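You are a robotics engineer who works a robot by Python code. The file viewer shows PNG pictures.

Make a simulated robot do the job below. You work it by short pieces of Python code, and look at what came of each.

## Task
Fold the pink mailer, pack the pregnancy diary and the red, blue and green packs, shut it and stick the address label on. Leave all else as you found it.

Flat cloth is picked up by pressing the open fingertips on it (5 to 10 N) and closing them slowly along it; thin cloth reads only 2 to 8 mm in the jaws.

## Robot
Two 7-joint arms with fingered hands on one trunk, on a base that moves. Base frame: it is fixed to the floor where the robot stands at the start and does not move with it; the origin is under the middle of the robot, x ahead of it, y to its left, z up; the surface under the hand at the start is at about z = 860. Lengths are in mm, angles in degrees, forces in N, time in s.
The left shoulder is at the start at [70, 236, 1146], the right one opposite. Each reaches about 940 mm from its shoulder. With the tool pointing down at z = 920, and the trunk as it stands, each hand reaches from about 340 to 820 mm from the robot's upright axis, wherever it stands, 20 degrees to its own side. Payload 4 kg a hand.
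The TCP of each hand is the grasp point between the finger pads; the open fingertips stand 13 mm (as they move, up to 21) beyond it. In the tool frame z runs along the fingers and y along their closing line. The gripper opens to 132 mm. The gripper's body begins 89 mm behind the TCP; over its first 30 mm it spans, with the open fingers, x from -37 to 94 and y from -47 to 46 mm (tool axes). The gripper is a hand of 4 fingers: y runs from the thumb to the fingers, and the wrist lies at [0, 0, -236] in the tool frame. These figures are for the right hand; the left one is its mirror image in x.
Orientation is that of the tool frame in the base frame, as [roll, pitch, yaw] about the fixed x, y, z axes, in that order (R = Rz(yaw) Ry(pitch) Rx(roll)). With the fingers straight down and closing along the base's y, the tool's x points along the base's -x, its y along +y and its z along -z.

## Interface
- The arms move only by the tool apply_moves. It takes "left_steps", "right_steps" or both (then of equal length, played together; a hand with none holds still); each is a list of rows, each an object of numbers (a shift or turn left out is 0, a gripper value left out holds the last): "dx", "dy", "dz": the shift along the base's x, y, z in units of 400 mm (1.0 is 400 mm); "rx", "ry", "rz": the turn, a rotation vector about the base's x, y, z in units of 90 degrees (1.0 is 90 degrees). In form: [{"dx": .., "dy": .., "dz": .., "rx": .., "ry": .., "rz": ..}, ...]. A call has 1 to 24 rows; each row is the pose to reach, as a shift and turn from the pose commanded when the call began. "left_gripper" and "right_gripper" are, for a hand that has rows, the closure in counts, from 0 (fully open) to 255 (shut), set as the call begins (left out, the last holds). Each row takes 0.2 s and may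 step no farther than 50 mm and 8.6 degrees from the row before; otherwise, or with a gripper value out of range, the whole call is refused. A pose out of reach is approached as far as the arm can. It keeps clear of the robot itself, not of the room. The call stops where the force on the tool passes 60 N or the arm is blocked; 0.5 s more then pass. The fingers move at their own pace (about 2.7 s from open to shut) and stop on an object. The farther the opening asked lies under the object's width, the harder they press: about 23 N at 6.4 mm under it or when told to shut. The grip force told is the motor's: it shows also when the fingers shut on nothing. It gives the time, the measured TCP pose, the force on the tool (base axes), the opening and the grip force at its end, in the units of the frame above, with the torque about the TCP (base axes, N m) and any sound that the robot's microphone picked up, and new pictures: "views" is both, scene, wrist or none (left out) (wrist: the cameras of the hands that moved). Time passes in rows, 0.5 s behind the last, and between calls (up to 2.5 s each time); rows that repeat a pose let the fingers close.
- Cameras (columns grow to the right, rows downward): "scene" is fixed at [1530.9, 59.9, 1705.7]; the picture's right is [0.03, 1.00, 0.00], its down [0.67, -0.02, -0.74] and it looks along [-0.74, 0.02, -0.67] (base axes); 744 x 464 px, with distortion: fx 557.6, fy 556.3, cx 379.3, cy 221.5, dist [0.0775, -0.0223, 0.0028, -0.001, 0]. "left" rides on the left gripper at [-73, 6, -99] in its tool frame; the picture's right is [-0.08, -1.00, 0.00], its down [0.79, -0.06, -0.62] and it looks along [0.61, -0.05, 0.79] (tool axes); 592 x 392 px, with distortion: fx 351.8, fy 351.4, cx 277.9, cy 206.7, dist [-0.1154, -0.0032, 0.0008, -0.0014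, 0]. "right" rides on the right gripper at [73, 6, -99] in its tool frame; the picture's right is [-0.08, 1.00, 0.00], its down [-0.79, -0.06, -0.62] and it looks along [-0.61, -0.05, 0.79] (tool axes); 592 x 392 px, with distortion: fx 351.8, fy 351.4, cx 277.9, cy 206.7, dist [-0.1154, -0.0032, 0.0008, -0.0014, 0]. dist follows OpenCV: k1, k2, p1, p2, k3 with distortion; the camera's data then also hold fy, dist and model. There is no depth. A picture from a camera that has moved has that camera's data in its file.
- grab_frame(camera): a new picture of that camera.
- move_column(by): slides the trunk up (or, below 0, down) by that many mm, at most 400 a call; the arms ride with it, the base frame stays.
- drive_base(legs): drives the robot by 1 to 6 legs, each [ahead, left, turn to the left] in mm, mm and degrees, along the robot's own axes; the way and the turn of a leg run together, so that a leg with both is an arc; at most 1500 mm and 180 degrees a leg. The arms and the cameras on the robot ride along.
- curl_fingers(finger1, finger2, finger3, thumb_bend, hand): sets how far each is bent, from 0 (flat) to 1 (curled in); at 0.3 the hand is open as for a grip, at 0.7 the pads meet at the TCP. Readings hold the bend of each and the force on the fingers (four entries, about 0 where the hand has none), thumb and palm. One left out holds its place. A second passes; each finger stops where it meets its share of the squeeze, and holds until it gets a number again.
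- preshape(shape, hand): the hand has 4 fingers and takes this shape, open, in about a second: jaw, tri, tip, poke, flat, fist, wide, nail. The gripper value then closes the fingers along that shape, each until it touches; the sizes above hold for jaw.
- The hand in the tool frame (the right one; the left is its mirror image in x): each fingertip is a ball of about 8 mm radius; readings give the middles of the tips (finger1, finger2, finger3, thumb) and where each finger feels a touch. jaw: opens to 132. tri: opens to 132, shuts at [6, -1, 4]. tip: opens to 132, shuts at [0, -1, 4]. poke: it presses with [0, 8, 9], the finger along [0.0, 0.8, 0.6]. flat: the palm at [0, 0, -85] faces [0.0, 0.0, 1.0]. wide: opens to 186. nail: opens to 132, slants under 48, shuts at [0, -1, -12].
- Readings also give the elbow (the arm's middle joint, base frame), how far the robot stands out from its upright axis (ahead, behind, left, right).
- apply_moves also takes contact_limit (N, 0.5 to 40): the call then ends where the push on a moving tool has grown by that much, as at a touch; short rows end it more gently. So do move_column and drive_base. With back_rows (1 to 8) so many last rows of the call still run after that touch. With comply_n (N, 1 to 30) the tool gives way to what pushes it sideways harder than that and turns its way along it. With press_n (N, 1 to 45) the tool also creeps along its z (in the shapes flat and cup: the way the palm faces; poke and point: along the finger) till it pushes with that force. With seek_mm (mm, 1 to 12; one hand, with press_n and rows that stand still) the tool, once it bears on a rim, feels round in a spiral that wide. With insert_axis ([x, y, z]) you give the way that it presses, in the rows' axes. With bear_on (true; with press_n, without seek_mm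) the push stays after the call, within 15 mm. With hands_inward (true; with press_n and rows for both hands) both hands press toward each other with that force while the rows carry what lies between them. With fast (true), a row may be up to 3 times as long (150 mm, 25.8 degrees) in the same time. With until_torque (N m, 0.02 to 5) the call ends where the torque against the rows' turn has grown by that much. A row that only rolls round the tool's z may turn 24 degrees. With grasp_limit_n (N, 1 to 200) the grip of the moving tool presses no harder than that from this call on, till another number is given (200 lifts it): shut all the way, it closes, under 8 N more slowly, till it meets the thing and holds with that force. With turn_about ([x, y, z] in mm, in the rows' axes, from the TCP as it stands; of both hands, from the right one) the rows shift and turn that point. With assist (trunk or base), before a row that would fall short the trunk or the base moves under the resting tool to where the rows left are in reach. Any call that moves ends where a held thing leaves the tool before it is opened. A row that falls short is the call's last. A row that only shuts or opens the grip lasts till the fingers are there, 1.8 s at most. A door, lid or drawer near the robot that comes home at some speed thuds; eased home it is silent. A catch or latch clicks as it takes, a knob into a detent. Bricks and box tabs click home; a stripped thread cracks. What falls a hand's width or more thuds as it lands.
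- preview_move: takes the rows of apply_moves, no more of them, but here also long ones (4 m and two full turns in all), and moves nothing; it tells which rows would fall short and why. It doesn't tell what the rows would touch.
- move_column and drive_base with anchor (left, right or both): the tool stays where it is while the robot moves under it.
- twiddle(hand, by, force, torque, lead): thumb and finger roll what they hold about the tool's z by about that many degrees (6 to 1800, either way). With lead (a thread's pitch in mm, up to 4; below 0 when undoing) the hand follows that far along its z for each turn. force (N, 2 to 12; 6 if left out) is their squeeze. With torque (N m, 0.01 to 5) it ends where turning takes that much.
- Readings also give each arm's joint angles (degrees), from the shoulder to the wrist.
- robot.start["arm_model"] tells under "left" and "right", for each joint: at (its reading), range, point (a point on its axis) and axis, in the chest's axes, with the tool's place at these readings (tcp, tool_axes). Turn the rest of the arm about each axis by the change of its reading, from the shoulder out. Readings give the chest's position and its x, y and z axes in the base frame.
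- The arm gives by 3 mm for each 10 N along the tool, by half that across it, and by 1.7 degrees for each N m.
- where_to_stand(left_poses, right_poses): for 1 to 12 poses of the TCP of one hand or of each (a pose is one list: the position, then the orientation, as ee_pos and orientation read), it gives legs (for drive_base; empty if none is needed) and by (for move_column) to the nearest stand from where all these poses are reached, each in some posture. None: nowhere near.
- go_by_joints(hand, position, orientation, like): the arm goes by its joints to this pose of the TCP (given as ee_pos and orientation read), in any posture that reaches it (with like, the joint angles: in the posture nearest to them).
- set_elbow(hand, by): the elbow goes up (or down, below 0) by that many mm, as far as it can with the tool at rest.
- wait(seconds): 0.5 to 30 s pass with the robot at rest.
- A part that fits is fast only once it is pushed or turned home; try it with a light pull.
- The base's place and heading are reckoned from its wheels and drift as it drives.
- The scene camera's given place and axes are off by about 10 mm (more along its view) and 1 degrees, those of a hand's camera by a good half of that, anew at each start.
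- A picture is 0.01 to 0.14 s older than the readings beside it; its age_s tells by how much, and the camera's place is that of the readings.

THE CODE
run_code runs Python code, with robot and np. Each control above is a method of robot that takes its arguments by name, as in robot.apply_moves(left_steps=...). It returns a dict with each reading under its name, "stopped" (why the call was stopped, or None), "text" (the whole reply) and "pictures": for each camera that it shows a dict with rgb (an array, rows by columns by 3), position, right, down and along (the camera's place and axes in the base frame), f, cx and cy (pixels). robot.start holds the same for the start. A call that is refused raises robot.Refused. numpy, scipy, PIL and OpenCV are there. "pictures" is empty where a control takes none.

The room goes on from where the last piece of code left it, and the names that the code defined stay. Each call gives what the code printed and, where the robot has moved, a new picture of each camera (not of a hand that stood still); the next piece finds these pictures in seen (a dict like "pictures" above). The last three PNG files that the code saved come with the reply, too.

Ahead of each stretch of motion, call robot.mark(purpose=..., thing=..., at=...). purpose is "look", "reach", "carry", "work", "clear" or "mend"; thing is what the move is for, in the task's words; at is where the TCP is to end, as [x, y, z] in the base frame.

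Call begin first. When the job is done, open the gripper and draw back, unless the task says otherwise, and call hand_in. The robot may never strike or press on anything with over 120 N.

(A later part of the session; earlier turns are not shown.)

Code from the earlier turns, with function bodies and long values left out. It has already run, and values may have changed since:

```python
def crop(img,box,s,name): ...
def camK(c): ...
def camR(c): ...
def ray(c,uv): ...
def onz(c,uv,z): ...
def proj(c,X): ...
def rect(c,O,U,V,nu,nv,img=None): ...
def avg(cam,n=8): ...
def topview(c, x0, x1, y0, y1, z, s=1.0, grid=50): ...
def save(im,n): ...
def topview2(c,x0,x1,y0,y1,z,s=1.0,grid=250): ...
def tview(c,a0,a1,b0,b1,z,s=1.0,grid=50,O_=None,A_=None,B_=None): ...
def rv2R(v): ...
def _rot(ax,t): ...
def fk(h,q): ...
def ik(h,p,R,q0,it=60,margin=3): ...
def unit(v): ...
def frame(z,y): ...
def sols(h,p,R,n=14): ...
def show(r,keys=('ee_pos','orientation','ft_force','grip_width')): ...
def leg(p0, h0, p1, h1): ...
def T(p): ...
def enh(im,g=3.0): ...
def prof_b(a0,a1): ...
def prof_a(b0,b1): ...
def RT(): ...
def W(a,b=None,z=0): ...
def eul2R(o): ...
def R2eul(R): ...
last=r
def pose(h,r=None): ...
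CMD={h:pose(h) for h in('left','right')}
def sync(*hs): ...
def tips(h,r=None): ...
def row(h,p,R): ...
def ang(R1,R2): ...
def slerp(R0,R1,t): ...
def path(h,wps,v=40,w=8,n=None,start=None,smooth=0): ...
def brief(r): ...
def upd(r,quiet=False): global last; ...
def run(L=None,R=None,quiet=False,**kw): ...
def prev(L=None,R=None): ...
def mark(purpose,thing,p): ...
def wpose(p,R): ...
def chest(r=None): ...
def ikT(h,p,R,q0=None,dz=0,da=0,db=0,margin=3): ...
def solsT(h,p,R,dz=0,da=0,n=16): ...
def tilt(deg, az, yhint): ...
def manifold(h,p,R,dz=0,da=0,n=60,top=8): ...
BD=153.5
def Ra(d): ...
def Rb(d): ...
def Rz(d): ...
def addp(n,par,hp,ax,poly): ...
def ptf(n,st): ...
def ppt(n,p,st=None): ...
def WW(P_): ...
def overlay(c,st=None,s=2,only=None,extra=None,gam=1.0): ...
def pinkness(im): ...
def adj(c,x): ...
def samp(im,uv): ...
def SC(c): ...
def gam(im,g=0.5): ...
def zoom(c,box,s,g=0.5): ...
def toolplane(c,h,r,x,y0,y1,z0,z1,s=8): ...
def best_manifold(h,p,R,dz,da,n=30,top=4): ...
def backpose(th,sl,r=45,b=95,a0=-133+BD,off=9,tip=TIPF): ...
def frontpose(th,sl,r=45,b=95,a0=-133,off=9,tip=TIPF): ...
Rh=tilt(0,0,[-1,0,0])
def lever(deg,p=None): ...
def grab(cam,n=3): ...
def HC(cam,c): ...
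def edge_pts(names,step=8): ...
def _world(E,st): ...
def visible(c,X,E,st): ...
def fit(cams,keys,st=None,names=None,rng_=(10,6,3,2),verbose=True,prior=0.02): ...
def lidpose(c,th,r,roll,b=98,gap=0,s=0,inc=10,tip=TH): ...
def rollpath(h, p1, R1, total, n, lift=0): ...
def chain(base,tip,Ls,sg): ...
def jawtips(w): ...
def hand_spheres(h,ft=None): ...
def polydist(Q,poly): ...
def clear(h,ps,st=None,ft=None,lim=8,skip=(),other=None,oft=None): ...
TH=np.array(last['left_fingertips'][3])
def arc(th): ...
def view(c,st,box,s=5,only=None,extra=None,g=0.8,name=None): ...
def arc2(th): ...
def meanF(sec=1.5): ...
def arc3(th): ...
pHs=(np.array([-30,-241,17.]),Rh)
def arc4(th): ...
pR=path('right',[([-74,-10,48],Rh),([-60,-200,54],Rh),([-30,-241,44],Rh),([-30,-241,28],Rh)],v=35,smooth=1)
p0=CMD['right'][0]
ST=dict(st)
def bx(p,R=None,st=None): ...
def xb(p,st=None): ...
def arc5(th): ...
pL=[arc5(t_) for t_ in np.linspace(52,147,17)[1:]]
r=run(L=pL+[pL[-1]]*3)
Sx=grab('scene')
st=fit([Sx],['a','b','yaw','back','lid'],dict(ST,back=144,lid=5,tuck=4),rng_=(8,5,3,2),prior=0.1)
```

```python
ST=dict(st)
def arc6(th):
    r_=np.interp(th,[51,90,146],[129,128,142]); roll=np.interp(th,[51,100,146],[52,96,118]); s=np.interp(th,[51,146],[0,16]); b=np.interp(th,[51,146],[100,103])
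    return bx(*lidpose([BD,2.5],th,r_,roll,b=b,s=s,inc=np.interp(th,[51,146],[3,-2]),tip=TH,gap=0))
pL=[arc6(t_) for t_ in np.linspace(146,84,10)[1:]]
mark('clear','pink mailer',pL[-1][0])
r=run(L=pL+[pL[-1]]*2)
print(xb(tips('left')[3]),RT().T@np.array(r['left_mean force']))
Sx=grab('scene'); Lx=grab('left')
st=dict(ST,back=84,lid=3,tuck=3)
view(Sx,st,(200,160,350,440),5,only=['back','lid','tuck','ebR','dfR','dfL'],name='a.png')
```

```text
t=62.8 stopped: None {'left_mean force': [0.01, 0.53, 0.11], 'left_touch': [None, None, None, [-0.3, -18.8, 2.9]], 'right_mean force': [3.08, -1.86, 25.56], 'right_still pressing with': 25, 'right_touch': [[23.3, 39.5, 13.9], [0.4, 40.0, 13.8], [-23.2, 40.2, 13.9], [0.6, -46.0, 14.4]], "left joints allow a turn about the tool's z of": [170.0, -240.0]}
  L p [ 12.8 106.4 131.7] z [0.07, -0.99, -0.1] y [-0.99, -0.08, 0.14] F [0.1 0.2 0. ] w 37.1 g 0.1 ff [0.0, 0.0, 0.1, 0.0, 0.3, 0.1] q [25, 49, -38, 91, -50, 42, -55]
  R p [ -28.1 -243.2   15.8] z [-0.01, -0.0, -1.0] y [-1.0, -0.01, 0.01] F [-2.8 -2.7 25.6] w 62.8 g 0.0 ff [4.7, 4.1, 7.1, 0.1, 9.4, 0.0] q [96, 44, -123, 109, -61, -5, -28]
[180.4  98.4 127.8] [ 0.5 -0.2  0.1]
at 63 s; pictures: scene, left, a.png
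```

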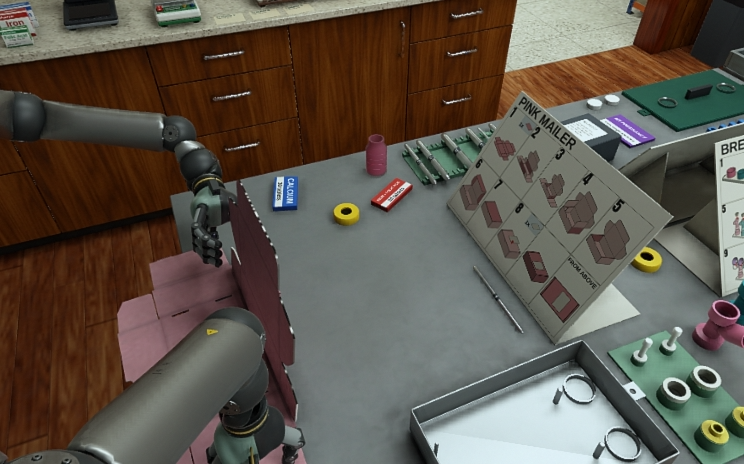

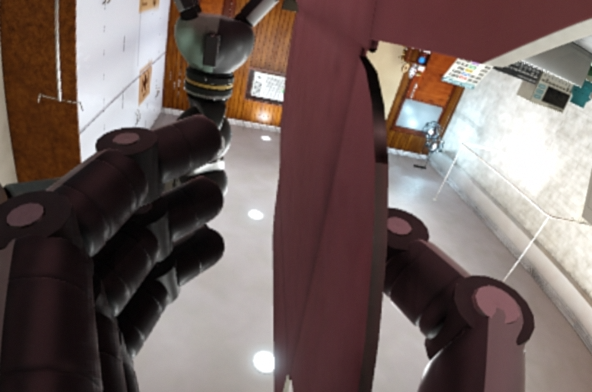

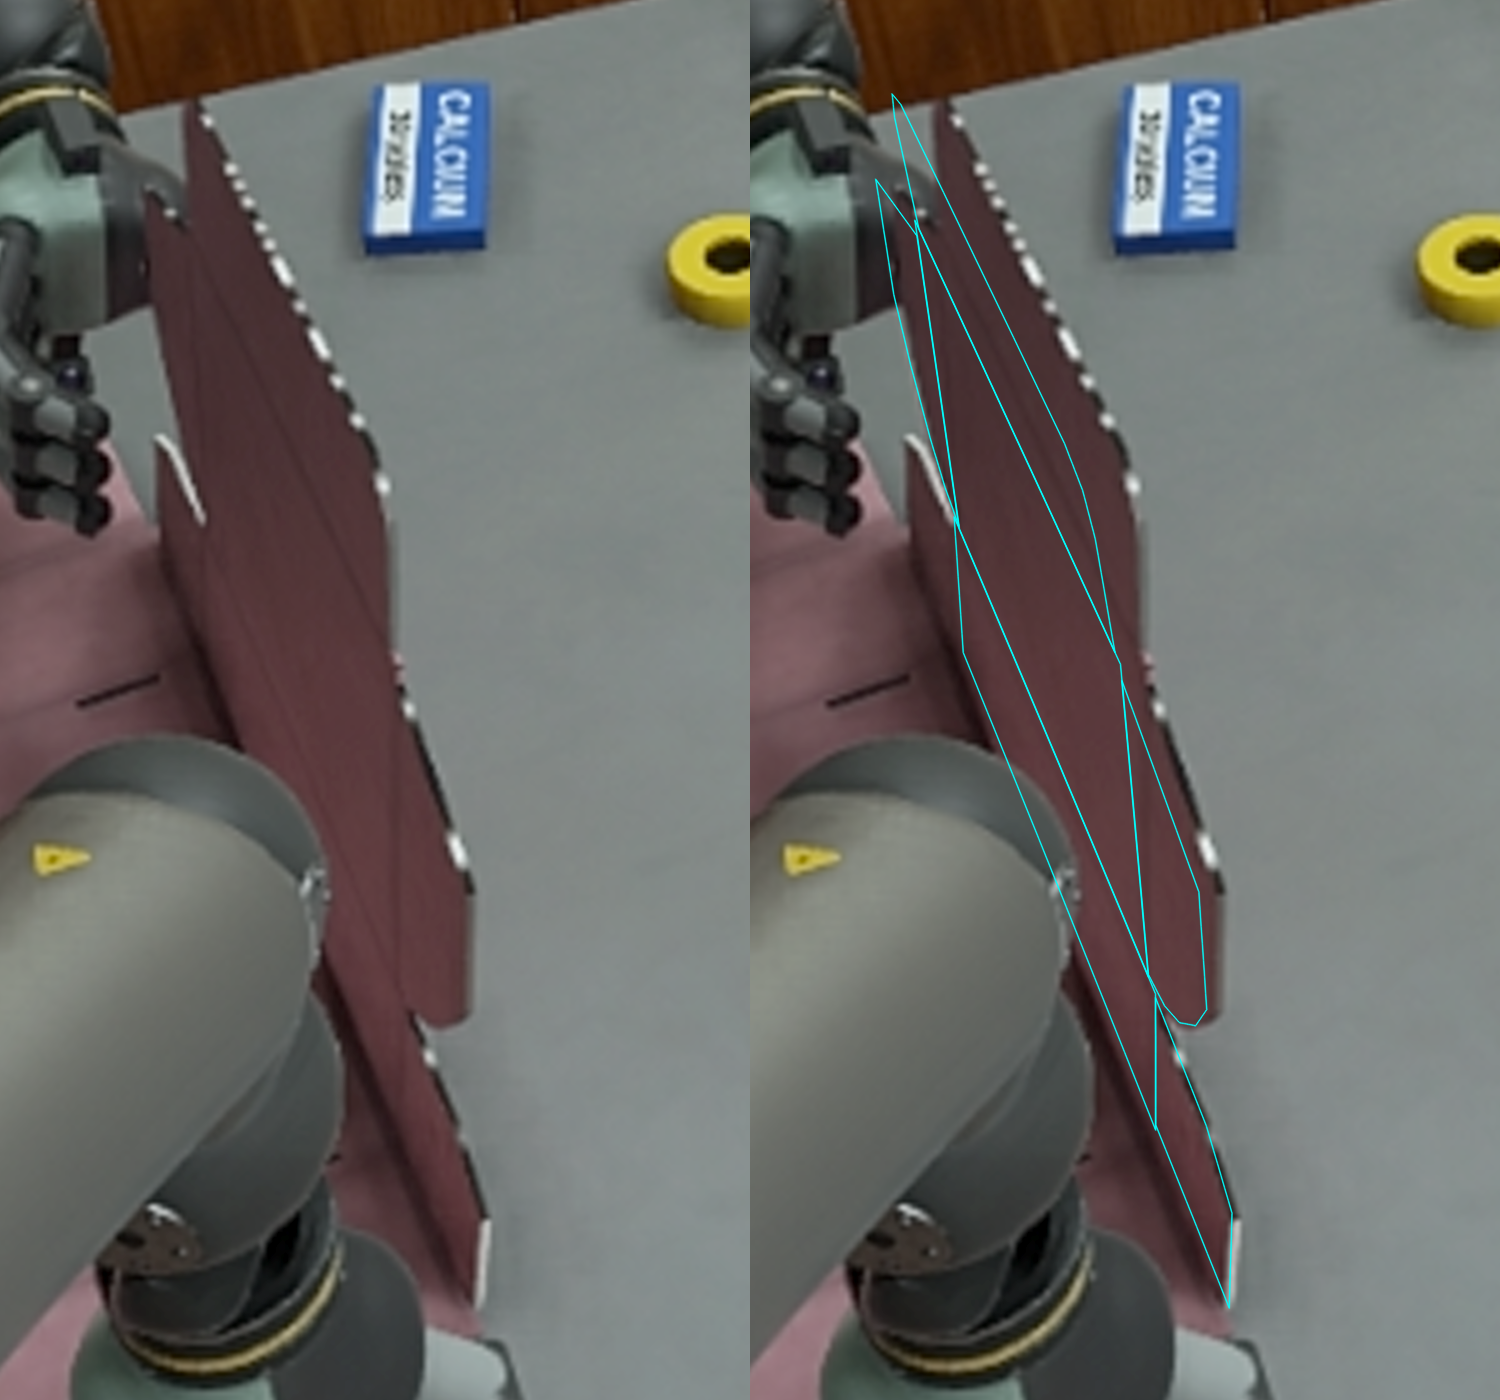

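```python
_hs0=hand_spheres
def hand_spheres(h,ft=None):
    n,C_,r_=_hs0(h,ft); sx=1 if h=='right' else -1
    return n+['box','box'],np.vstack([C_,[[-48*sx,0,-133],[-48*sx,0,-152]]]),np.r_[r_,13,13]
ST=dict(ST,back=68,lid=0,tuck=3)
FT0=jawtips(0); F3=np.array([23,8,5.])
def fpose(th,r=62,b=100,gap=0,inc=12,s=0,roll=None):
    t=np.radians(th); er=np.array([-np.cos(t),0,np.sin(t)]); nin=np.array([np.cos(t)*0+np.sin(t),0,np.cos(t)])
    u=np.radians(th if roll is None else roll); er2=np.array([-np.cos(u),0,np.sin(u)]); n2=np.array([np.sin(u),0,np.cos(u)])
    z=-np.array([0,1.,0])+n2*np.tan(np.radians(inc))-er2*np.tan(np.radians(s))
    R=frame(z,er2); p=np.array([0,b,2.5])+er*r-nin*(9.7+gap)
    return bx(p-R@F3,R)
pHb=bx([106,-25,16],tilt(0,0,[0,1,0]))
def nz(s): return ' '.join(x for x in s.split() if not x.startswith('table/') or float(x.split(':')[1])<0)
q=last['left_joint angles']
for nm,ps,sf in [('out',fpose(0,r=72,b=225,gap=10,inc=6),0),('in',fpose(0,gap=6,inc=8),0)]+[(t_,fpose(t_),t_) for t_ in(30,60,90,120,150)]:
    q,ep,er,pts=ikT('left',*ps,q); print(nm,ps[0],q.round(),round(ep,1),round(er,1),'|',clear('left',ps,dict(ST,front=sf),ft=FT0,lim=10,other=pHb))
print(nz(clear('right',pHb,dict(ST,front=150),lim=15,skip=('base',))))
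```

```text
out [-211.   218.7  -40.6] [  11.   55.  -66.   69.  -43.   79. -100.] 0.2 0.0 | 
in [-193.    93.8  -36.7] [  4.  43. -52.  75. -45.  62. -97.] 0.0 0.0 | front/f1.tip:6.1 front/f1:6.4 efL/f1:8.5
30 [-202.2   91.5    0.7] [-11.  41. -32.  86. -51.  56. -68.] 0.0 0.0 | front/f1.tip:0.1 front/f1:0.8 efL/f1:4.0 efL/f1.tip:10.0
60 [-194.6   92.    32.6] [-23.  37. -14.  98. -54.  43. -33.] 0.0 0.0 | front/f1.tip:0.1 front/f1:0.8 efL/f1:4.0 efL/f1.tip:10.0
90 [-172.1   93.4   56.5] [-26.  34.  -3. 107. -58.  32.   3.] 0.0 0.0 | front/f1.tip:0.1 front/f1:0.8 efL/f1:4.0 efL/f1.tip:10.0
120 [-140.7   95.5   65.9] [-21.  32.   0. 109. -64.  23.  38.] 0.0 0.0 | front/f1.tip:0.1 front/f1:0.8 efL/f1:4.0 efL/f1.tip:10.0
150 [-108.9   97.5   58.3] [-11.  32.  -2. 103. -71.  19.  69.] 0.0 0.0 | front/f1.tip:0.1 front/f1:0.8 efL/f1:4.0 efL/f1.tip:10.0
front/f1:8.2
at 63 s; pictures: none, as the robot has not moved
```

```python
def shift(ps,d): return ps[0]+np.array(d,float),ps[1]
e1=arc6(68); Bb=Rz(ST['yaw'])@np.array([0,1.,0])
pL=path('left',[shift(arc6(72),Bb*12),shift(e1,Bb*45),shift(e1,Bb*120)],v=25,w=6,smooth=1)
for p_ in pL: print(clear('left',p_,dict(ST,back=69),lim=3),end=' ; ')
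mark('clear','pink mailer',pL[-1][0])
r=run(L=pL)
Sx=grab('scene'); st=fit([Sx],['a','b','yaw','back','lid'],dict(ST,back=68,lid=0,tuck=2),rng_=(8,5,3,2),prior=0.1); ST=dict(st)
save(overlay(Sx,st,s=3)[300:,200:1500],'b.png')
fo=fpose(0,r=76,b=228,gap=12,inc=6); fi=fpose(0,gap=6,inc=8)
Rm=slerp(CMD['left'][1],fo[1],0.6)
pL=path('left',[(bx([20,240,135]),Rm),(bx([-70,240,75]),fo[1]),fo,fi],v=32,w=7,smooth=1)
for p_ in pL: print(clear('left',p_,ft=FT0,lim=8),end=' ; ')
sync('right'); pHb=bx([106,-25,27],tilt(0,0,[0,1,0]))
pR=path('right',[(CMD['right'][0]+[-5,5,35],Rh),(bx([85,-140,60]),slerp(Rh,pHb[1],0.5)),shift(pHb,[0,0,25]),pHb],n=len(pL),smooth=1)
print(); print(len(pL))
for p_ in pR: print(nz(clear('right',p_,lim=8)),end=' ; ')
prev(L=pL,R=pR)
```

```text
dfL/thumb:-9.6 lid/thumb:-9.0 lid/thumb.tip:-2.2 dfL/thumb.tip:-1.2 ; dfL/thumb.tip:-7.5 lid/thumb.tip:-4.5 dfL/thumb:-0.9 ; dfL/thumb.tip:-0.2 ;  ;  ;  ;  ; t=65.4 stopped: None {'right_still pressing with': 25, 'right_touch': [[22.1, 39.9, 14.5], [-1.5, 40.9, 14.3], [-24.1, 39.8, 13.5], [-2.3, -45.6, 13.7]], "left joints allow a turn about the tool's z of": [210.0, -240.0]}
  L p [ 40.4 227.2 128.3] z [0.07, -1.0, -0.06] y [-0.92, -0.09, 0.38] F [-0.3 -0.4 -0.1] w 36.7 g 0.0 ff [0.1, 0.0, 0.0, 0.1, 0.1, 0.1] q [38, 54, -50, 68, -62, 62, -57]
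  R p [ -27.9 -243.2   16. ] z [-0.01, -0.0, -1.0] y [-1.0, -0.0, 0.01] F [-2.9 -2.2 25.3] w 62.8 g 0.1 ff [8.1, 3.8, 3.5, 0.0, 10.2, 0.0] q [96, 44, -123, 109, -61, -5, -27]
{'a': -133.9, 'b': -6.2, 'yaw': 3.6, 'back': 63.6, 'lid': -0.7} n 693 med 0.25
 ;  ;  ;  ;  ;  ;  ;  ;  ;  ;  ;  ;  ;  ;  ; efL/f1.tip:7.5 efL/f1:7.9 ; front/f1.tip:6.1 front/f1:6.4 ; 
17
 ;  ;  ;  ;  ;  ;  ;  ;  ;  ;  ;  ;  ;  ;  ;  ;  ; every row is in reach
left fingertips at the last pose, as now bent (base frame): [[906.0, -379.0, 801.0], [904.0, -380.0, 824.0], [901.0, -381.0, 846.0], [880.0, -333.0, 823.0]]
right fingertips at the last pose, as now bent (base frame): [[910.0, -200.0, 873.0], [901.0, -179.0, 873.0], [892.0, -158.0, 873.0], [974.0, -145.0, 874.0]]
at 65 s; pictures: scene, left, b.png
```

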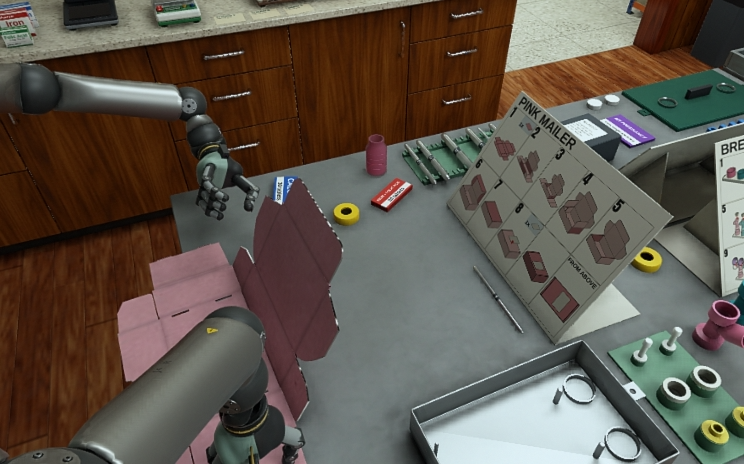

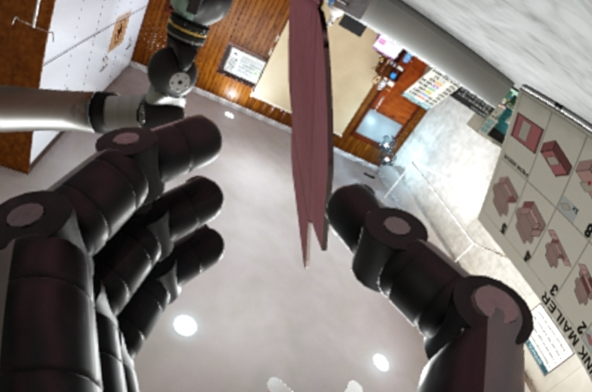

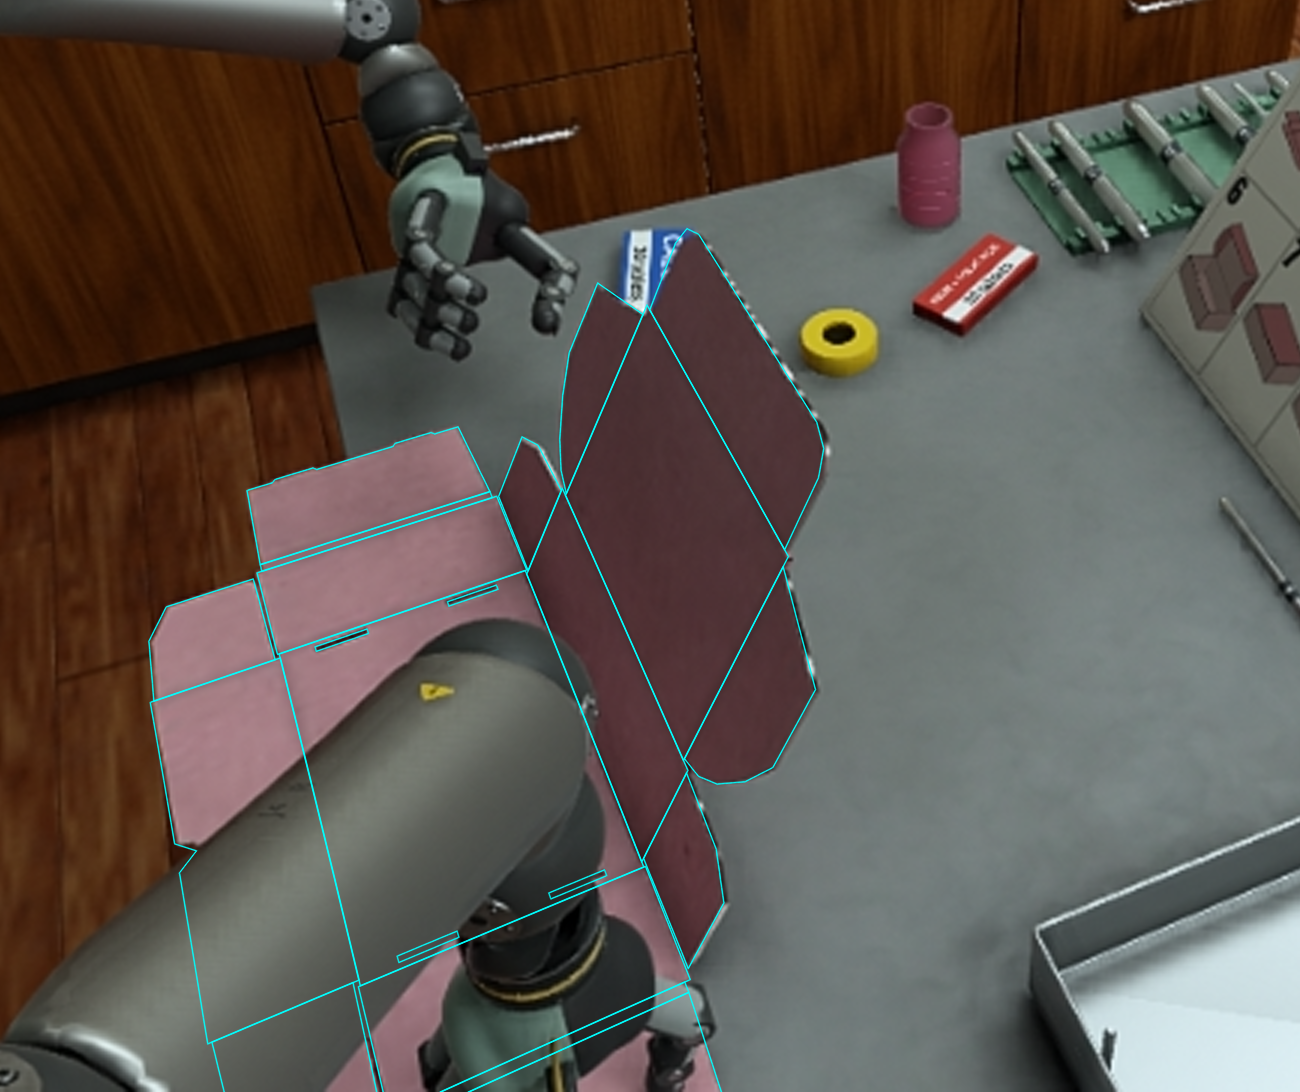

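```python
fo=fpose(0,r=76,b=228,gap=16,inc=6); fi=fpose(0,gap=11,inc=8)
pL=path('left',[(bx([20,240,135]),Rm),(bx([-70,240,75]),fo[1]),fo,fi],v=32,w=7,smooth=1)
pR=path('right',[(CMD['right'][0]+[-5,5,38],Rh),(bx([85,-140,62]),slerp(Rh,pHb[1],0.5)),shift(pHb,[0,0,27]),shift(pHb,[0,0,2])],n=len(pL),smooth=1)
mark('reach','pink mailer',fi[0])
r=run(L=pL,R=pR,left_gripper=250)
sync('right'); p0=CMD['right'][0]
mark('work','pink mailer',[p0[0],p0[1],16])
r=run(R=[([p0[0],p0[1],min(p0[2],19)],pHb[1])]*4,press_n=25,bear_on=True)
print(xb(tips('right')),xb(tips('left')),r['left_fingertips'])
Sx=grab('scene'); Lx=grab('left'); Rx=grab('right')
st=fit([Sx],['a','b','yaw','back'],ST,rng_=(8,5,3,2),prior=0.1)
save(overlay(Sx,st,s=3,extra=tips('left'))[300:,0:1300],'a.png'); save(overlay(Lx,st,s=2,extra=tips('left'),gam=0.6),'b.png')
```

```text
t=70.0 stopped: None {"left joints allow a turn about the tool's z of": [160.0, -290.0], "right joints allow a turn about the tool's z of": [90.0, -270.0]}
  L p [-194.2   89.5  -42.3] z [0.06, -0.99, 0.14] y [-1.0, -0.06, -0.0] F [ 0.7  0.1 -0.4] w 2.5 g 0.1 ff [0.0, 0.1, 0.0, 0.0, 0.0, 0.0] q [5, 43, -54, 76, -42, 62, -96]
  R p [-27.9 -27.7  20.4] z [0.0, -0.01, -1.0] y [-0.06, 1.0, -0.01] F [0.3 0.1 0. ] w 63.3 g 0.1 ff [0.1, 0.0, 0.0, 0.0, 0.1, 0.1] q [88, 13, -111, 98, -69, -5, 81]
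t=71.3 stopped: None {'left_mean force': [0.0, -0.08, -0.17], 'right_mean force': [1.18, 0.8, 22.19], 'right_still pressing with': 25, 'right_touch': [[23.4, 39.2, 13.5], [-0.3, 38.3, 13.8], [-23.0, 40.1, 14.6], [-0.2, -46.1, 13.9]], "right joints allow a turn about the tool's z of": [100.0, -270.0]}
  L p [-195.6   88.   -43. ] z [0.06, -0.99, 0.14] y [-1.0, -0.06, -0.0] F [ 0.2 -0.7  0.2] w 2.5 g 0.1 ff [0.0, 0.1, 0.1, 0.0, 0.0, 0.1] q [5, 43, -54, 75, -42, 62, -96]
  R p [-26.4 -25.7  17.3] z [0.0, 0.01, -1.0] y [-0.06, 1.0, 0.01] F [-0.5 -1.8 26.9] w 62.3 g 0.1 ff [5.7, 5.1, 6.2, 0.0, 10.1, 0.0] q [87, 13, -111, 96, -68, -5, 79]
[[ 83.2  13.6  12.4]
 [105.7  11.5  12.6]
 [129.5  13.   13.5]
 [106.7 -67.9  14.3]] [[-64.6  90.3 -64.8]
 [-63.6  93.2 -41.9]
 [-65.3  96.2 -19.7]
 [-44.4  94.3 -43.1]] [[-22.6, 9.0, 4.6], [0.4, 7.9, 4.9], [22.9, 9.6, 5.0], [-0.6, -11.3, 3.5]]
{'a': -133.9, 'b': -6.4, 'yaw': 3.7, 'back': 63.5} n 591 med 0.24
at 71 s; pictures: scene, right, left, a.png, b.png
```

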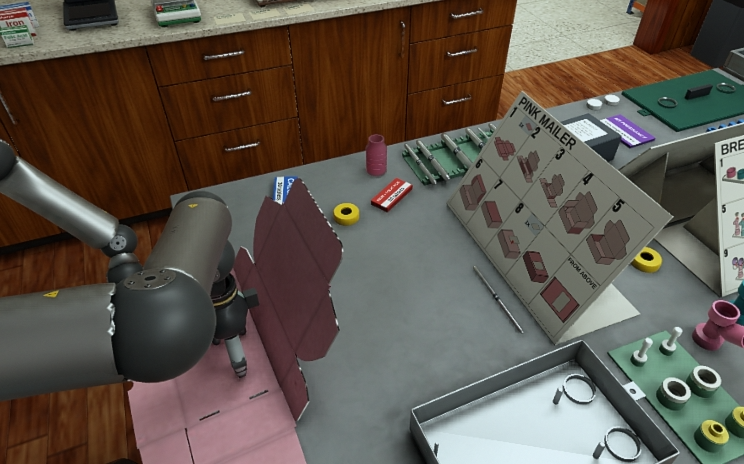

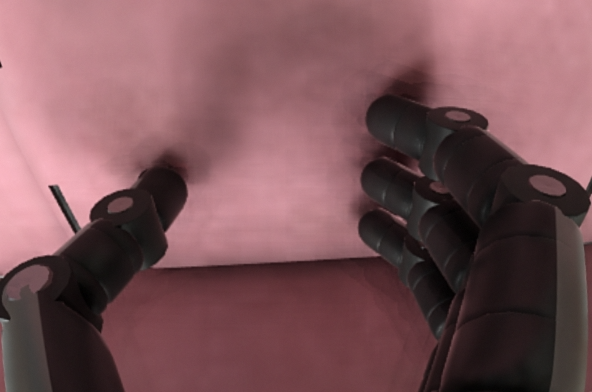

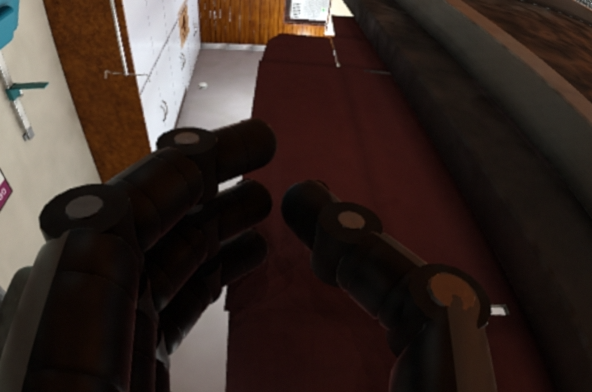

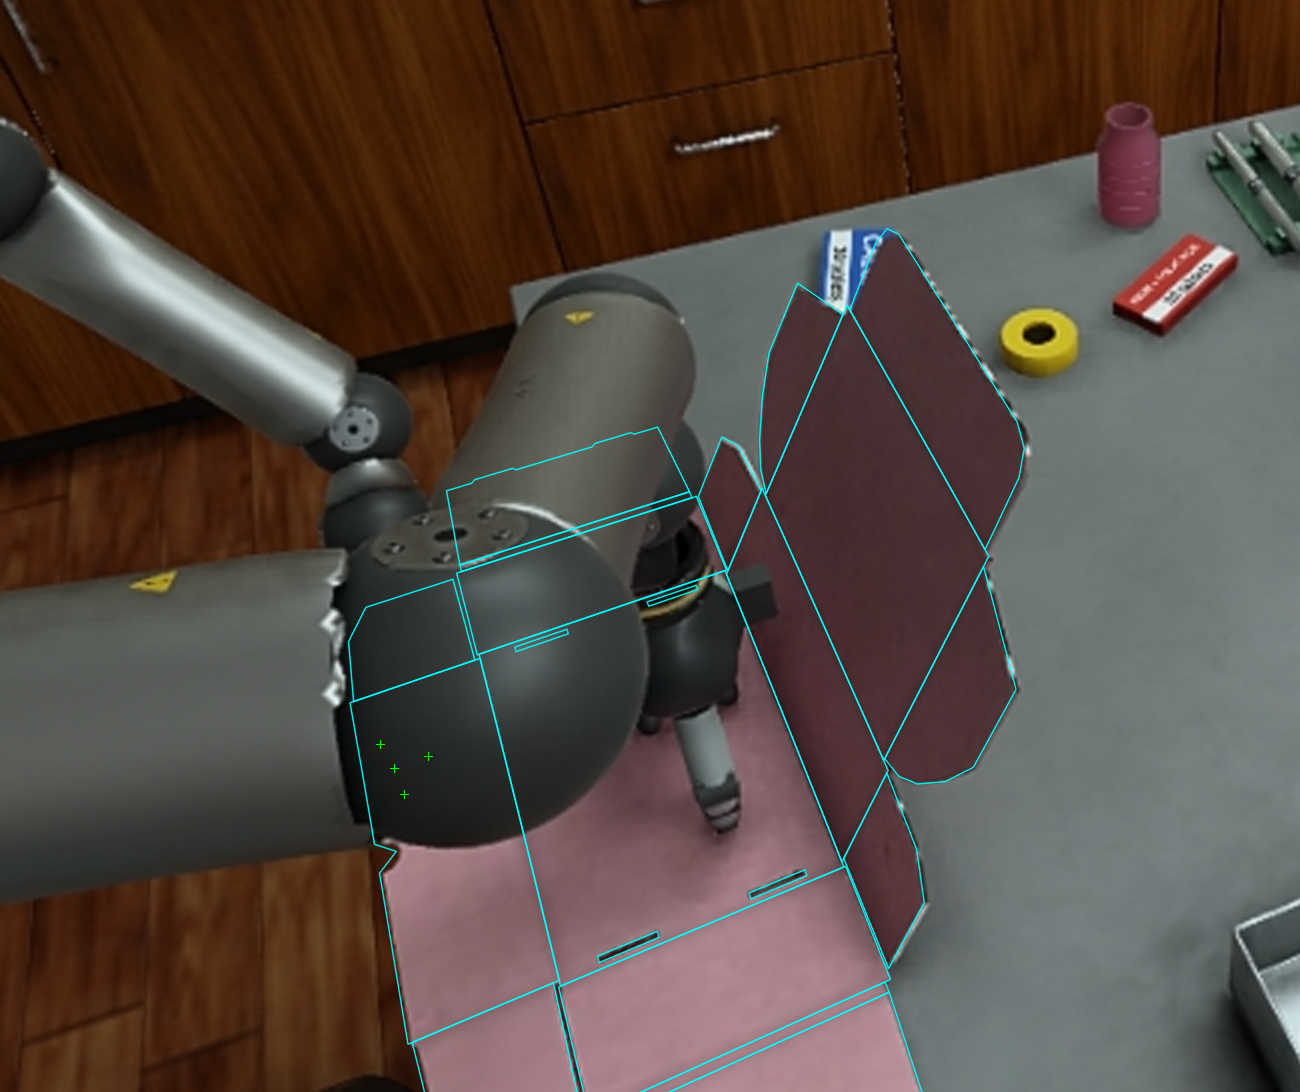

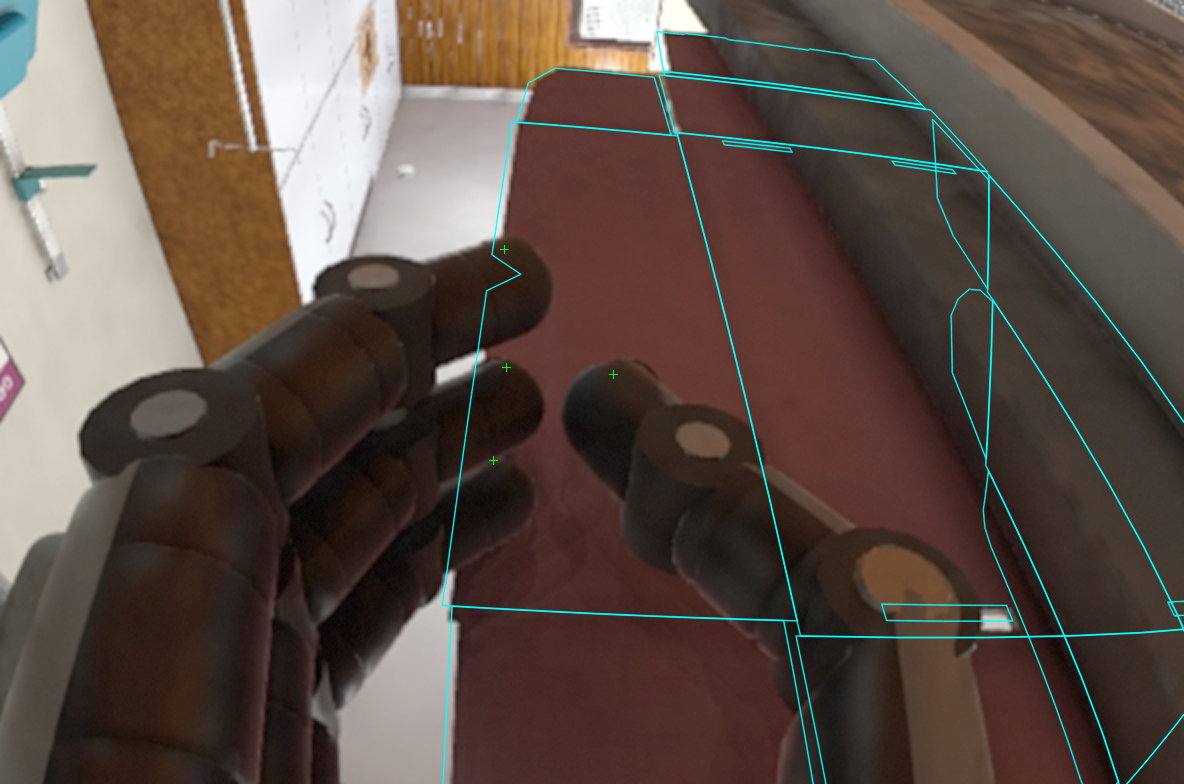

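```python
ST=dict(st)
def mF(h,r=None):
    r=r or last; return np.round(RT().T@np.array(r.get(h+'_mean force',r[h+'_ft_force'])),2)
fp=lambda t_: fpose(t_,r=59,b=92,inc=13)
pL=[fp(t_) for t_ in np.linspace(-7,125,18)[1:]]; pL[0]=(pL[0][0],slerp(CMD['left'][1],pL[0][1],0.6))
pv=prev(L=pL+[fp(140),fp(155)]); assert 'every row' in pv['text']
mark('work','pink mailer',fp(150)[0])
r=run(L=pL)
def fang():
    t_=xb(tips('left')[2]); rr=np.hypot(t_[0],t_[2]-2.5); return round(np.degrees(np.arctan2(t_[2]-2.5,-t_[0])+np.arcsin(9.7/rr)),1),round(rr,1)
print(fang(),r.get('left_touch'))
r=run(L=[fp(t_) for t_ in np.linspace(125,155,11)[1:]],contact_limit=4)
print(fang(),r.get('left_touch'))
```

```text
every row is in reach
left fingertips at the last pose, as now bent (base frame): [[871.0, -273.0, 937.0], [862.0, -266.0, 917.0], [854.0, -260.0, 896.0], [869.0, -283.0, 908.0]]
t=75.2 stopped: None {'left_touch': [None, None, [28.3, 11.1, 9.0], None], 'right_still pressing with': 25, 'right_touch': [[23.6, 40.6, 13.9], [-0.2, 41.0, 13.6], [-22.9, 39.9, 14.3], [0.2, -47.3, 13.6]], "left joints allow a turn about the tool's z of": [230.0, -130.0]}
  L p [-138.8   84.2   64.7] z [0.25, -0.96, -0.13] y [0.57, 0.04, 0.82] F [-2.9  0.9  2.8] w 2.4 g 0.0 ff [0.0, 0.1, 3.2, 0.1, 0.0, 0.0] q [-21, 33, -3, 111, -60, 21, 45]
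  R p [-25.2 -24.1  16.2] z [0.0, 0.01, -1.0] y [-0.06, 1.0, 0.01] F [-0.3 -0.1 24.6] w 63.7 g 0.0 ff [6.8, 7.2, 0.8, 0.0, 10.1, 0.0] q [87, 13, -111, 96, -68, -5, 79]
(np.float64(124.1), np.float64(62.5)) [None, None, [28.3, 11.1, 9.0], None]
t=77.2 stopped: stopped in row 8 (left hand): the force on the tool changed by as much as was asked; the commanded pose now lies on the row's line, as far along as the tool got {'left_touch': [None, None, [29.5, 10.5, 6.3], None], 'right_still pressing with': 25, 'right_touch': [[23.3, 40.5, 14.2], [-0.6, 41.8, 13.4], [-22.4, 40.0, 14.3], [-0.2, -47.0, 12.7]], "left joints allow a turn about the tool's z of": [250.0, -110.0], 'stopped in row 8 (left hand)': "the force on the tool changed by as much as was asked; the commanded pose now lies on the row's line, as far along as the tool got"}
  L p [-120.5   83.9   63.2] z [0.2, -0.96, -0.17] y [0.79, 0.06, 0.61] F [-1.3 -1.2  3.5] w 2.4 g 0.1 ff [0.0, 0.0, 3.8, 0.0, 0.0, 0.0] q [-15, 33, -3, 108, -65, 18, 63]
  R p [-25.3 -23.6  15.9] z [0.0, 0.01, -1.0] y [-0.06, 1.0, 0.01] F [ 0.8  0.3 24.5] w 63.6 g 0.0 ff [8.8, 3.9, 2.3, 0.1, 9.1, 0.0] q [87, 13, -111, 96, -68, -5, 79]
(np.float64(139.9), np.float64(63.3)) [None, None, [29.5, 10.5, 6.3], None]
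at 77 s; pictures: scene, left
```

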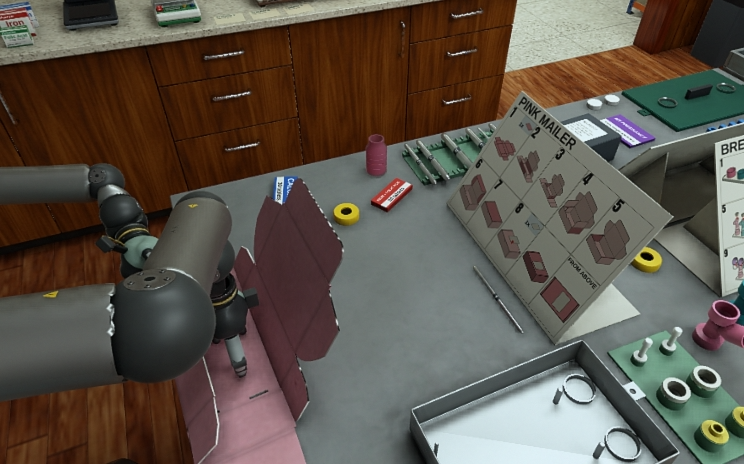

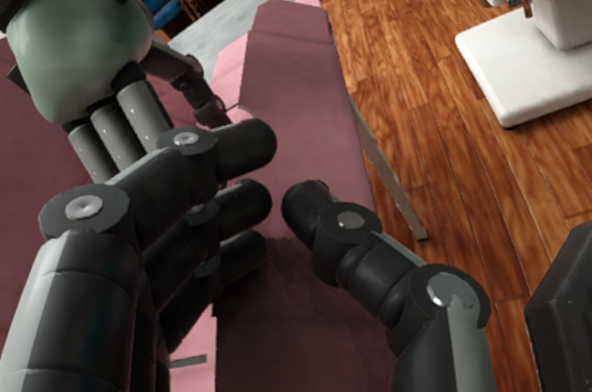

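```python
ST=dict(ST,front=73)
FTO=[[-23,74,5],[0,74,5],[23,74,5],[0,-76,4]]
def earpose(side,which,phi,R,ft,theta,u=50,v=30,gap=0,st=None):
    s=1 if side=='L' else -1; t=np.radians(theta); f=np.radians(phi); d=1 if which=='f' else -1
    ev=np.array([-d*np.cos(t),0,np.sin(t)]); en=np.array([d*np.sin(t),0,np.cos(t)]); eb=np.array([0,s,0.])
    eu=eb*np.cos(f)+en*np.sin(f); nout=eb*np.sin(f)-en*np.cos(f)
    h0=np.array([0 if d>0 else BD,117*s,2.5]); F_=np.array(ft[:3],float)@R.T
    wgt=np.exp(-(F_@nout)/5.); wgt/=wgt.sum(); c=wgt@F_
    p=h0+eu*u+ev*v-c; p=p+nout*(9.7+gap-((p+F_-h0)@nout).min())
    return bx(p,R,st)
Re=tilt(12,-90,[0,-1,0])
q=last['left_joint angles']; pHn=pose('right')
for wh,th_,key in(('f',76,'efL'),('b',66,'ebL')):
    for ph in(0,30,60,90,115,142):
        ps=earpose('L',wh,ph,Re,FTO,th_,v=32 if ph>0 else 36); q,ep,er,pts=ikT('left',*ps,q)
        s2=dict(ST,**{key:ph,'front':76 if wh=='f' else 73,'back':66}); 
        if wh=='b': s2['efL']=72
        print(wh,ph,xb(ps[0]).round(),q.round(),round(ep,1),'|',clear('left',ps,s2,ft=FTO,lim=8,other=pHn))
```

```text
f 0 [-41. 240.  25.] [ 25.  66. -47. 136. -81. -24.  60.] 0.1 | efL/f3:-7.7 efL/f3.tip:0.1
f 30 [-14. 239.  27.] [ 32.  64. -52. 132. -81. -21.  59.] 0.0 | efL/f3:-1.5 efL/f3.tip:0.1
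f 60 [  9. 225.  32.] [ 42.  62. -60. 129. -81. -19.  61.] 0.0 | efL/f3.tip:0.1 efL/f3:1.2
f 90 [ 41. 200.  35.] [ 51.  56. -67. 123. -81. -18.  63.] 0.0 | efL/f1.tip:0.1 efL/f2.tip:0.1 efL/f3.tip:0.1 inL/thumb.tip:2.4 efL/f1:2.7 efL/f2:2.7 efL/f3:2.8
f 115 [ 60. 180.  35.] [ 55.  52. -71. 120. -81. -17.  64.] 0.0 | efL/f1.tip:0.1 inL/thumb.tip:2.5 efL/f1:3.4 table/thumb.tip:7.8
f 142 [ 52. 157.  32.] [ 56.  49. -73. 120. -81. -19.  68.] 0.1 | inL/thumb.tip:-0.3 efL/f1.tip:0.1 efL/f1:3.3
b 0 [200. 240.  21.] [ 62.  47. -71.  87. -79.  -9.  38.] 0.1 | table/thumb.tip:-9.5 ebL/f1:-9.4 table/thumb:-1.5 ebL/f1.tip:0.1
b 30 [174. 239.  28.] [ 60.  50. -70.  94. -79. -10.  42.] 0.0 | ebL/f1:-4.8 table/thumb.tip:-2.9 ebL/f1.tip:0.1 table/thumb:5.5
b 60 [152. 225.  37.] [ 60.  51. -70. 100. -80. -11.  47.] 0.0 | ebL/f1.tip:0.1 ebL/f1:0.5 table/thumb.tip:5.9
b 90 [121. 200.  42.] [ 59.  51. -70. 108. -81. -13.  55.] 0.0 | ebL/f1.tip:0.1 ebL/f2.tip:0.1 ebL/f3.tip:0.1 ebL/f2:2.7 ebL/f3:2.7 ebL/f1:2.8
b 115 [102. 180.  42.] [ 59.  49. -72. 112. -81. -14.  60.] 0.0 | ebL/f3.tip:0.1 ebL/f3:4.0
b 142 [109. 157.  37.] [ 60.  46. -73. 109. -81. -15.  61.] 0.0 | ebL/f3.tip:0.1 ebL/f3:4.4 inL/thumb.tip:4.4 table/thumb.tip:6.4
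at 77 s; pictures: none, as the robot has not moved
```

```python
Re=tilt(2,-90,[0,-1,0])
es=earpose('L','f',0,Re,FTO,73,v=36,gap=17,u=52)
rel=[shift(fp(t_),[0,0,0]) for t_ in(128,112,96,80,66)]
m1=(rel[-1][0]+[-22,55,10],slerp(rel[-1][1],es[1],0.3)); m2=(es[0]+[-18,-15,22],slerp(rel[-1][1],es[1],0.75))
pL1=path('left',rel,v=25,w=8.3); 
pL2=path('left',[m1,m2,es],start=pL1[-1],v=30,w=8,smooth=1)
print(len(pL1),len(pL2))
for i,p_ in enumerate(pL2): print(i,clear('left',p_,ft=jawtips(min(132,10*(i+1))),lim=8,other=pHn))
prev(L=pL1+pL2)
```

```text
10 12
0 
1 
2 
3 
4 
5 
6 
7 
8 
9 
10 
11 efL/f1:7.3
left hand would fall short: row 19, 20, 21 (row 19: joint 4 at its end (1 is at the shoulder); short by 11.0 mm and 7.0 degrees; another posture of the arm reaches the last pose; with assist the robot looks for a place from which the rows are in reach)
left fingertips at the last pose, as now bent (base frame): [[778.0, -440.0, 885.0], [768.0, -419.0, 885.0], [758.0, -398.0, 885.0], [750.0, -427.0, 886.0]]
at 77 s; pictures: scene
```

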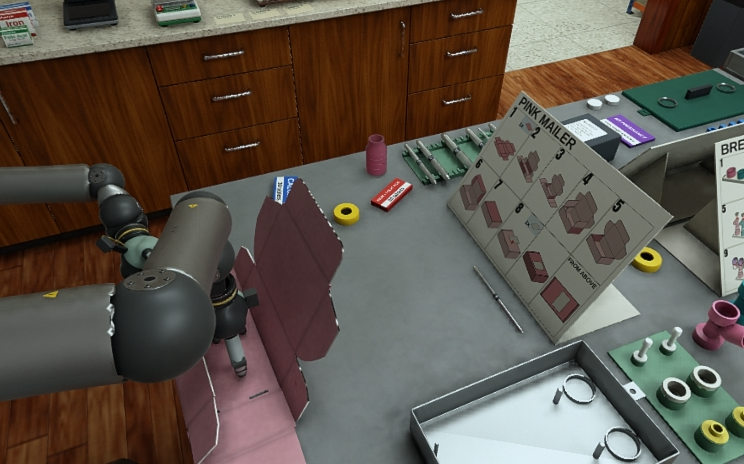

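```python
def efp(ph,gap=0,side='L',ft=FTO,th_=None):
    s=1 if side=='L' else -1
    tl=np.interp(ph,[0,30,80,150],[27,22,4,2]); R=tilt(tl,-90*s,[0,-s,0])
    return earpose(side,'f',ph,R,ft,np.interp(ph,[0,40,100,150],[73,78,76,68]) if th_ is None else th_,v=np.interp(ph,[0,40],[36,34]),gap=gap,u=52)
def ebp(ph,gap=0,side='L',ft=FTO):
    s=1 if side=='L' else -1
    return earpose(side,'b',ph,tilt(1,-90*s,[0,-s,0]),ft,np.interp(ph,[0,40,100,150],[64,71,68,60]),v=np.interp(ph,[0,40],[36,32]),gap=gap,u=52)
es=efp(0,gap=17)
m1=(rel[-1][0]+[-18,60,0],slerp(rel[-1][1],es[1],0.35)); m2=(es[0]+[-14,-15,18],slerp(rel[-1][1],es[1],0.8))
pL2=path('left',[m1,m2,es],start=pL1[-1],v=30,w=8,smooth=1)
for i,p_ in enumerate(pL2): print(i,clear('left',p_,ft=jawtips(min(132,10*(i+1))),lim=8,other=pHn),end=';')
print()
for ph in(0,30,60,90,120,146): print(ph,clear('left',efp(ph),dict(ST,efL=ph,front=np.interp(ph,[0,40,100,150],[73,78,76,68])),ft=FTO,lim=8,other=pHn))
prev(L=[pL1[4],pL1[-1],m1,m2,es]+[efp(p_) for p_ in(20,45,70,95,120,146)]+[ebp(0,15),ebp(45),ebp(90),ebp(146)])
```

```text
0 ;1 ;2 ;3 ;4 ;5 ;6 ;7 ;8 ;
0 efL/f3:-7.8 efL/f3.tip:0.1
30 efL/f3.tip:0.1 efL/f3:0.3
60 efL/f3.tip:0.1 efL/f3:1.2
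90 efL/f1.tip:0.1 efL/f2.tip:0.1 efL/f3.tip:0.2 efL/f1:1.4 efL/f2:1.4 efL/f3:1.9
120 efL/f1.tip:0.1 efL/f1:2.4
146 efL/f1.tip:0.1 efL/f1:3.3
every row is in reach
left fingertips at the last pose, as now bent (base frame): [[786.0, -245.0, 906.0], [777.0, -224.0, 906.0], [767.0, -203.0, 906.0], [758.0, -232.0, 907.0]]
at 77 s; pictures: scene
```

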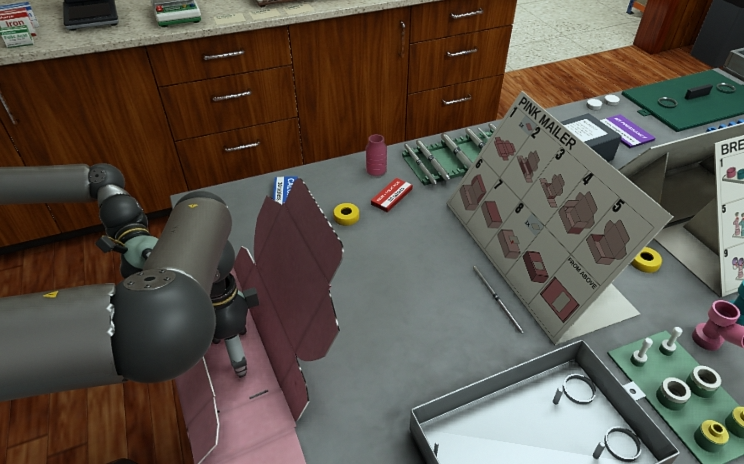

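```python
mark('reach','pink mailer',es[0])
r=run(L=pL1[:7],quiet=True)
r=run(L=pL1[7:]+pL2,left_gripper=0)
Sx=grab('scene'); Lx=grab('left')
st=fit([Sx],['front'],dict(ST,front=72),names=['front','efR'],rng_=(8,5,3,2),prior=0.05)
view(Sx,st,(100,300,330,464),3,name='a.png'); save(overlay(Lx,st,s=2,extra=tips('left'),gam=0.6),'b.png')
```

```text
t=82.8 stopped: None {'right_still pressing with': 25, 'right_touch': [[23.0, 40.0, 14.2], [0.0, 40.2, 14.7], [-23.0, 40.7, 14.1], [0.3, -45.4, 13.6]], "left joints allow a turn about the tool's z of": [200.0, -140.0]}
  L p [-206.9  226.4   -1.6] z [0.03, -0.45, -0.89] y [0.06, -0.89, 0.45] F [-0.3  0.   0.4] w 132.0 g 0.1 ff [0.0, 0.0, 0.0, 0.0, 0.0, 0.0] q [-17, 64, -10, 131, -68, -16, 34]
  R p [-25.4 -25.3  16.5] z [0.0, 0.01, -1.0] y [-0.06, 1.0, 0.01] F [ 0.2  0.9 23.8] w 61.6 g 0.0 ff [7.2, 2.1, 2.0, 0.1, 12.7, 0.0] q [87, 13, -111, 96, -68, -5, 79]
{'front': 68.9} n 54 med 0.54
at 83 s; pictures: scene, left, a.png, b.png
```

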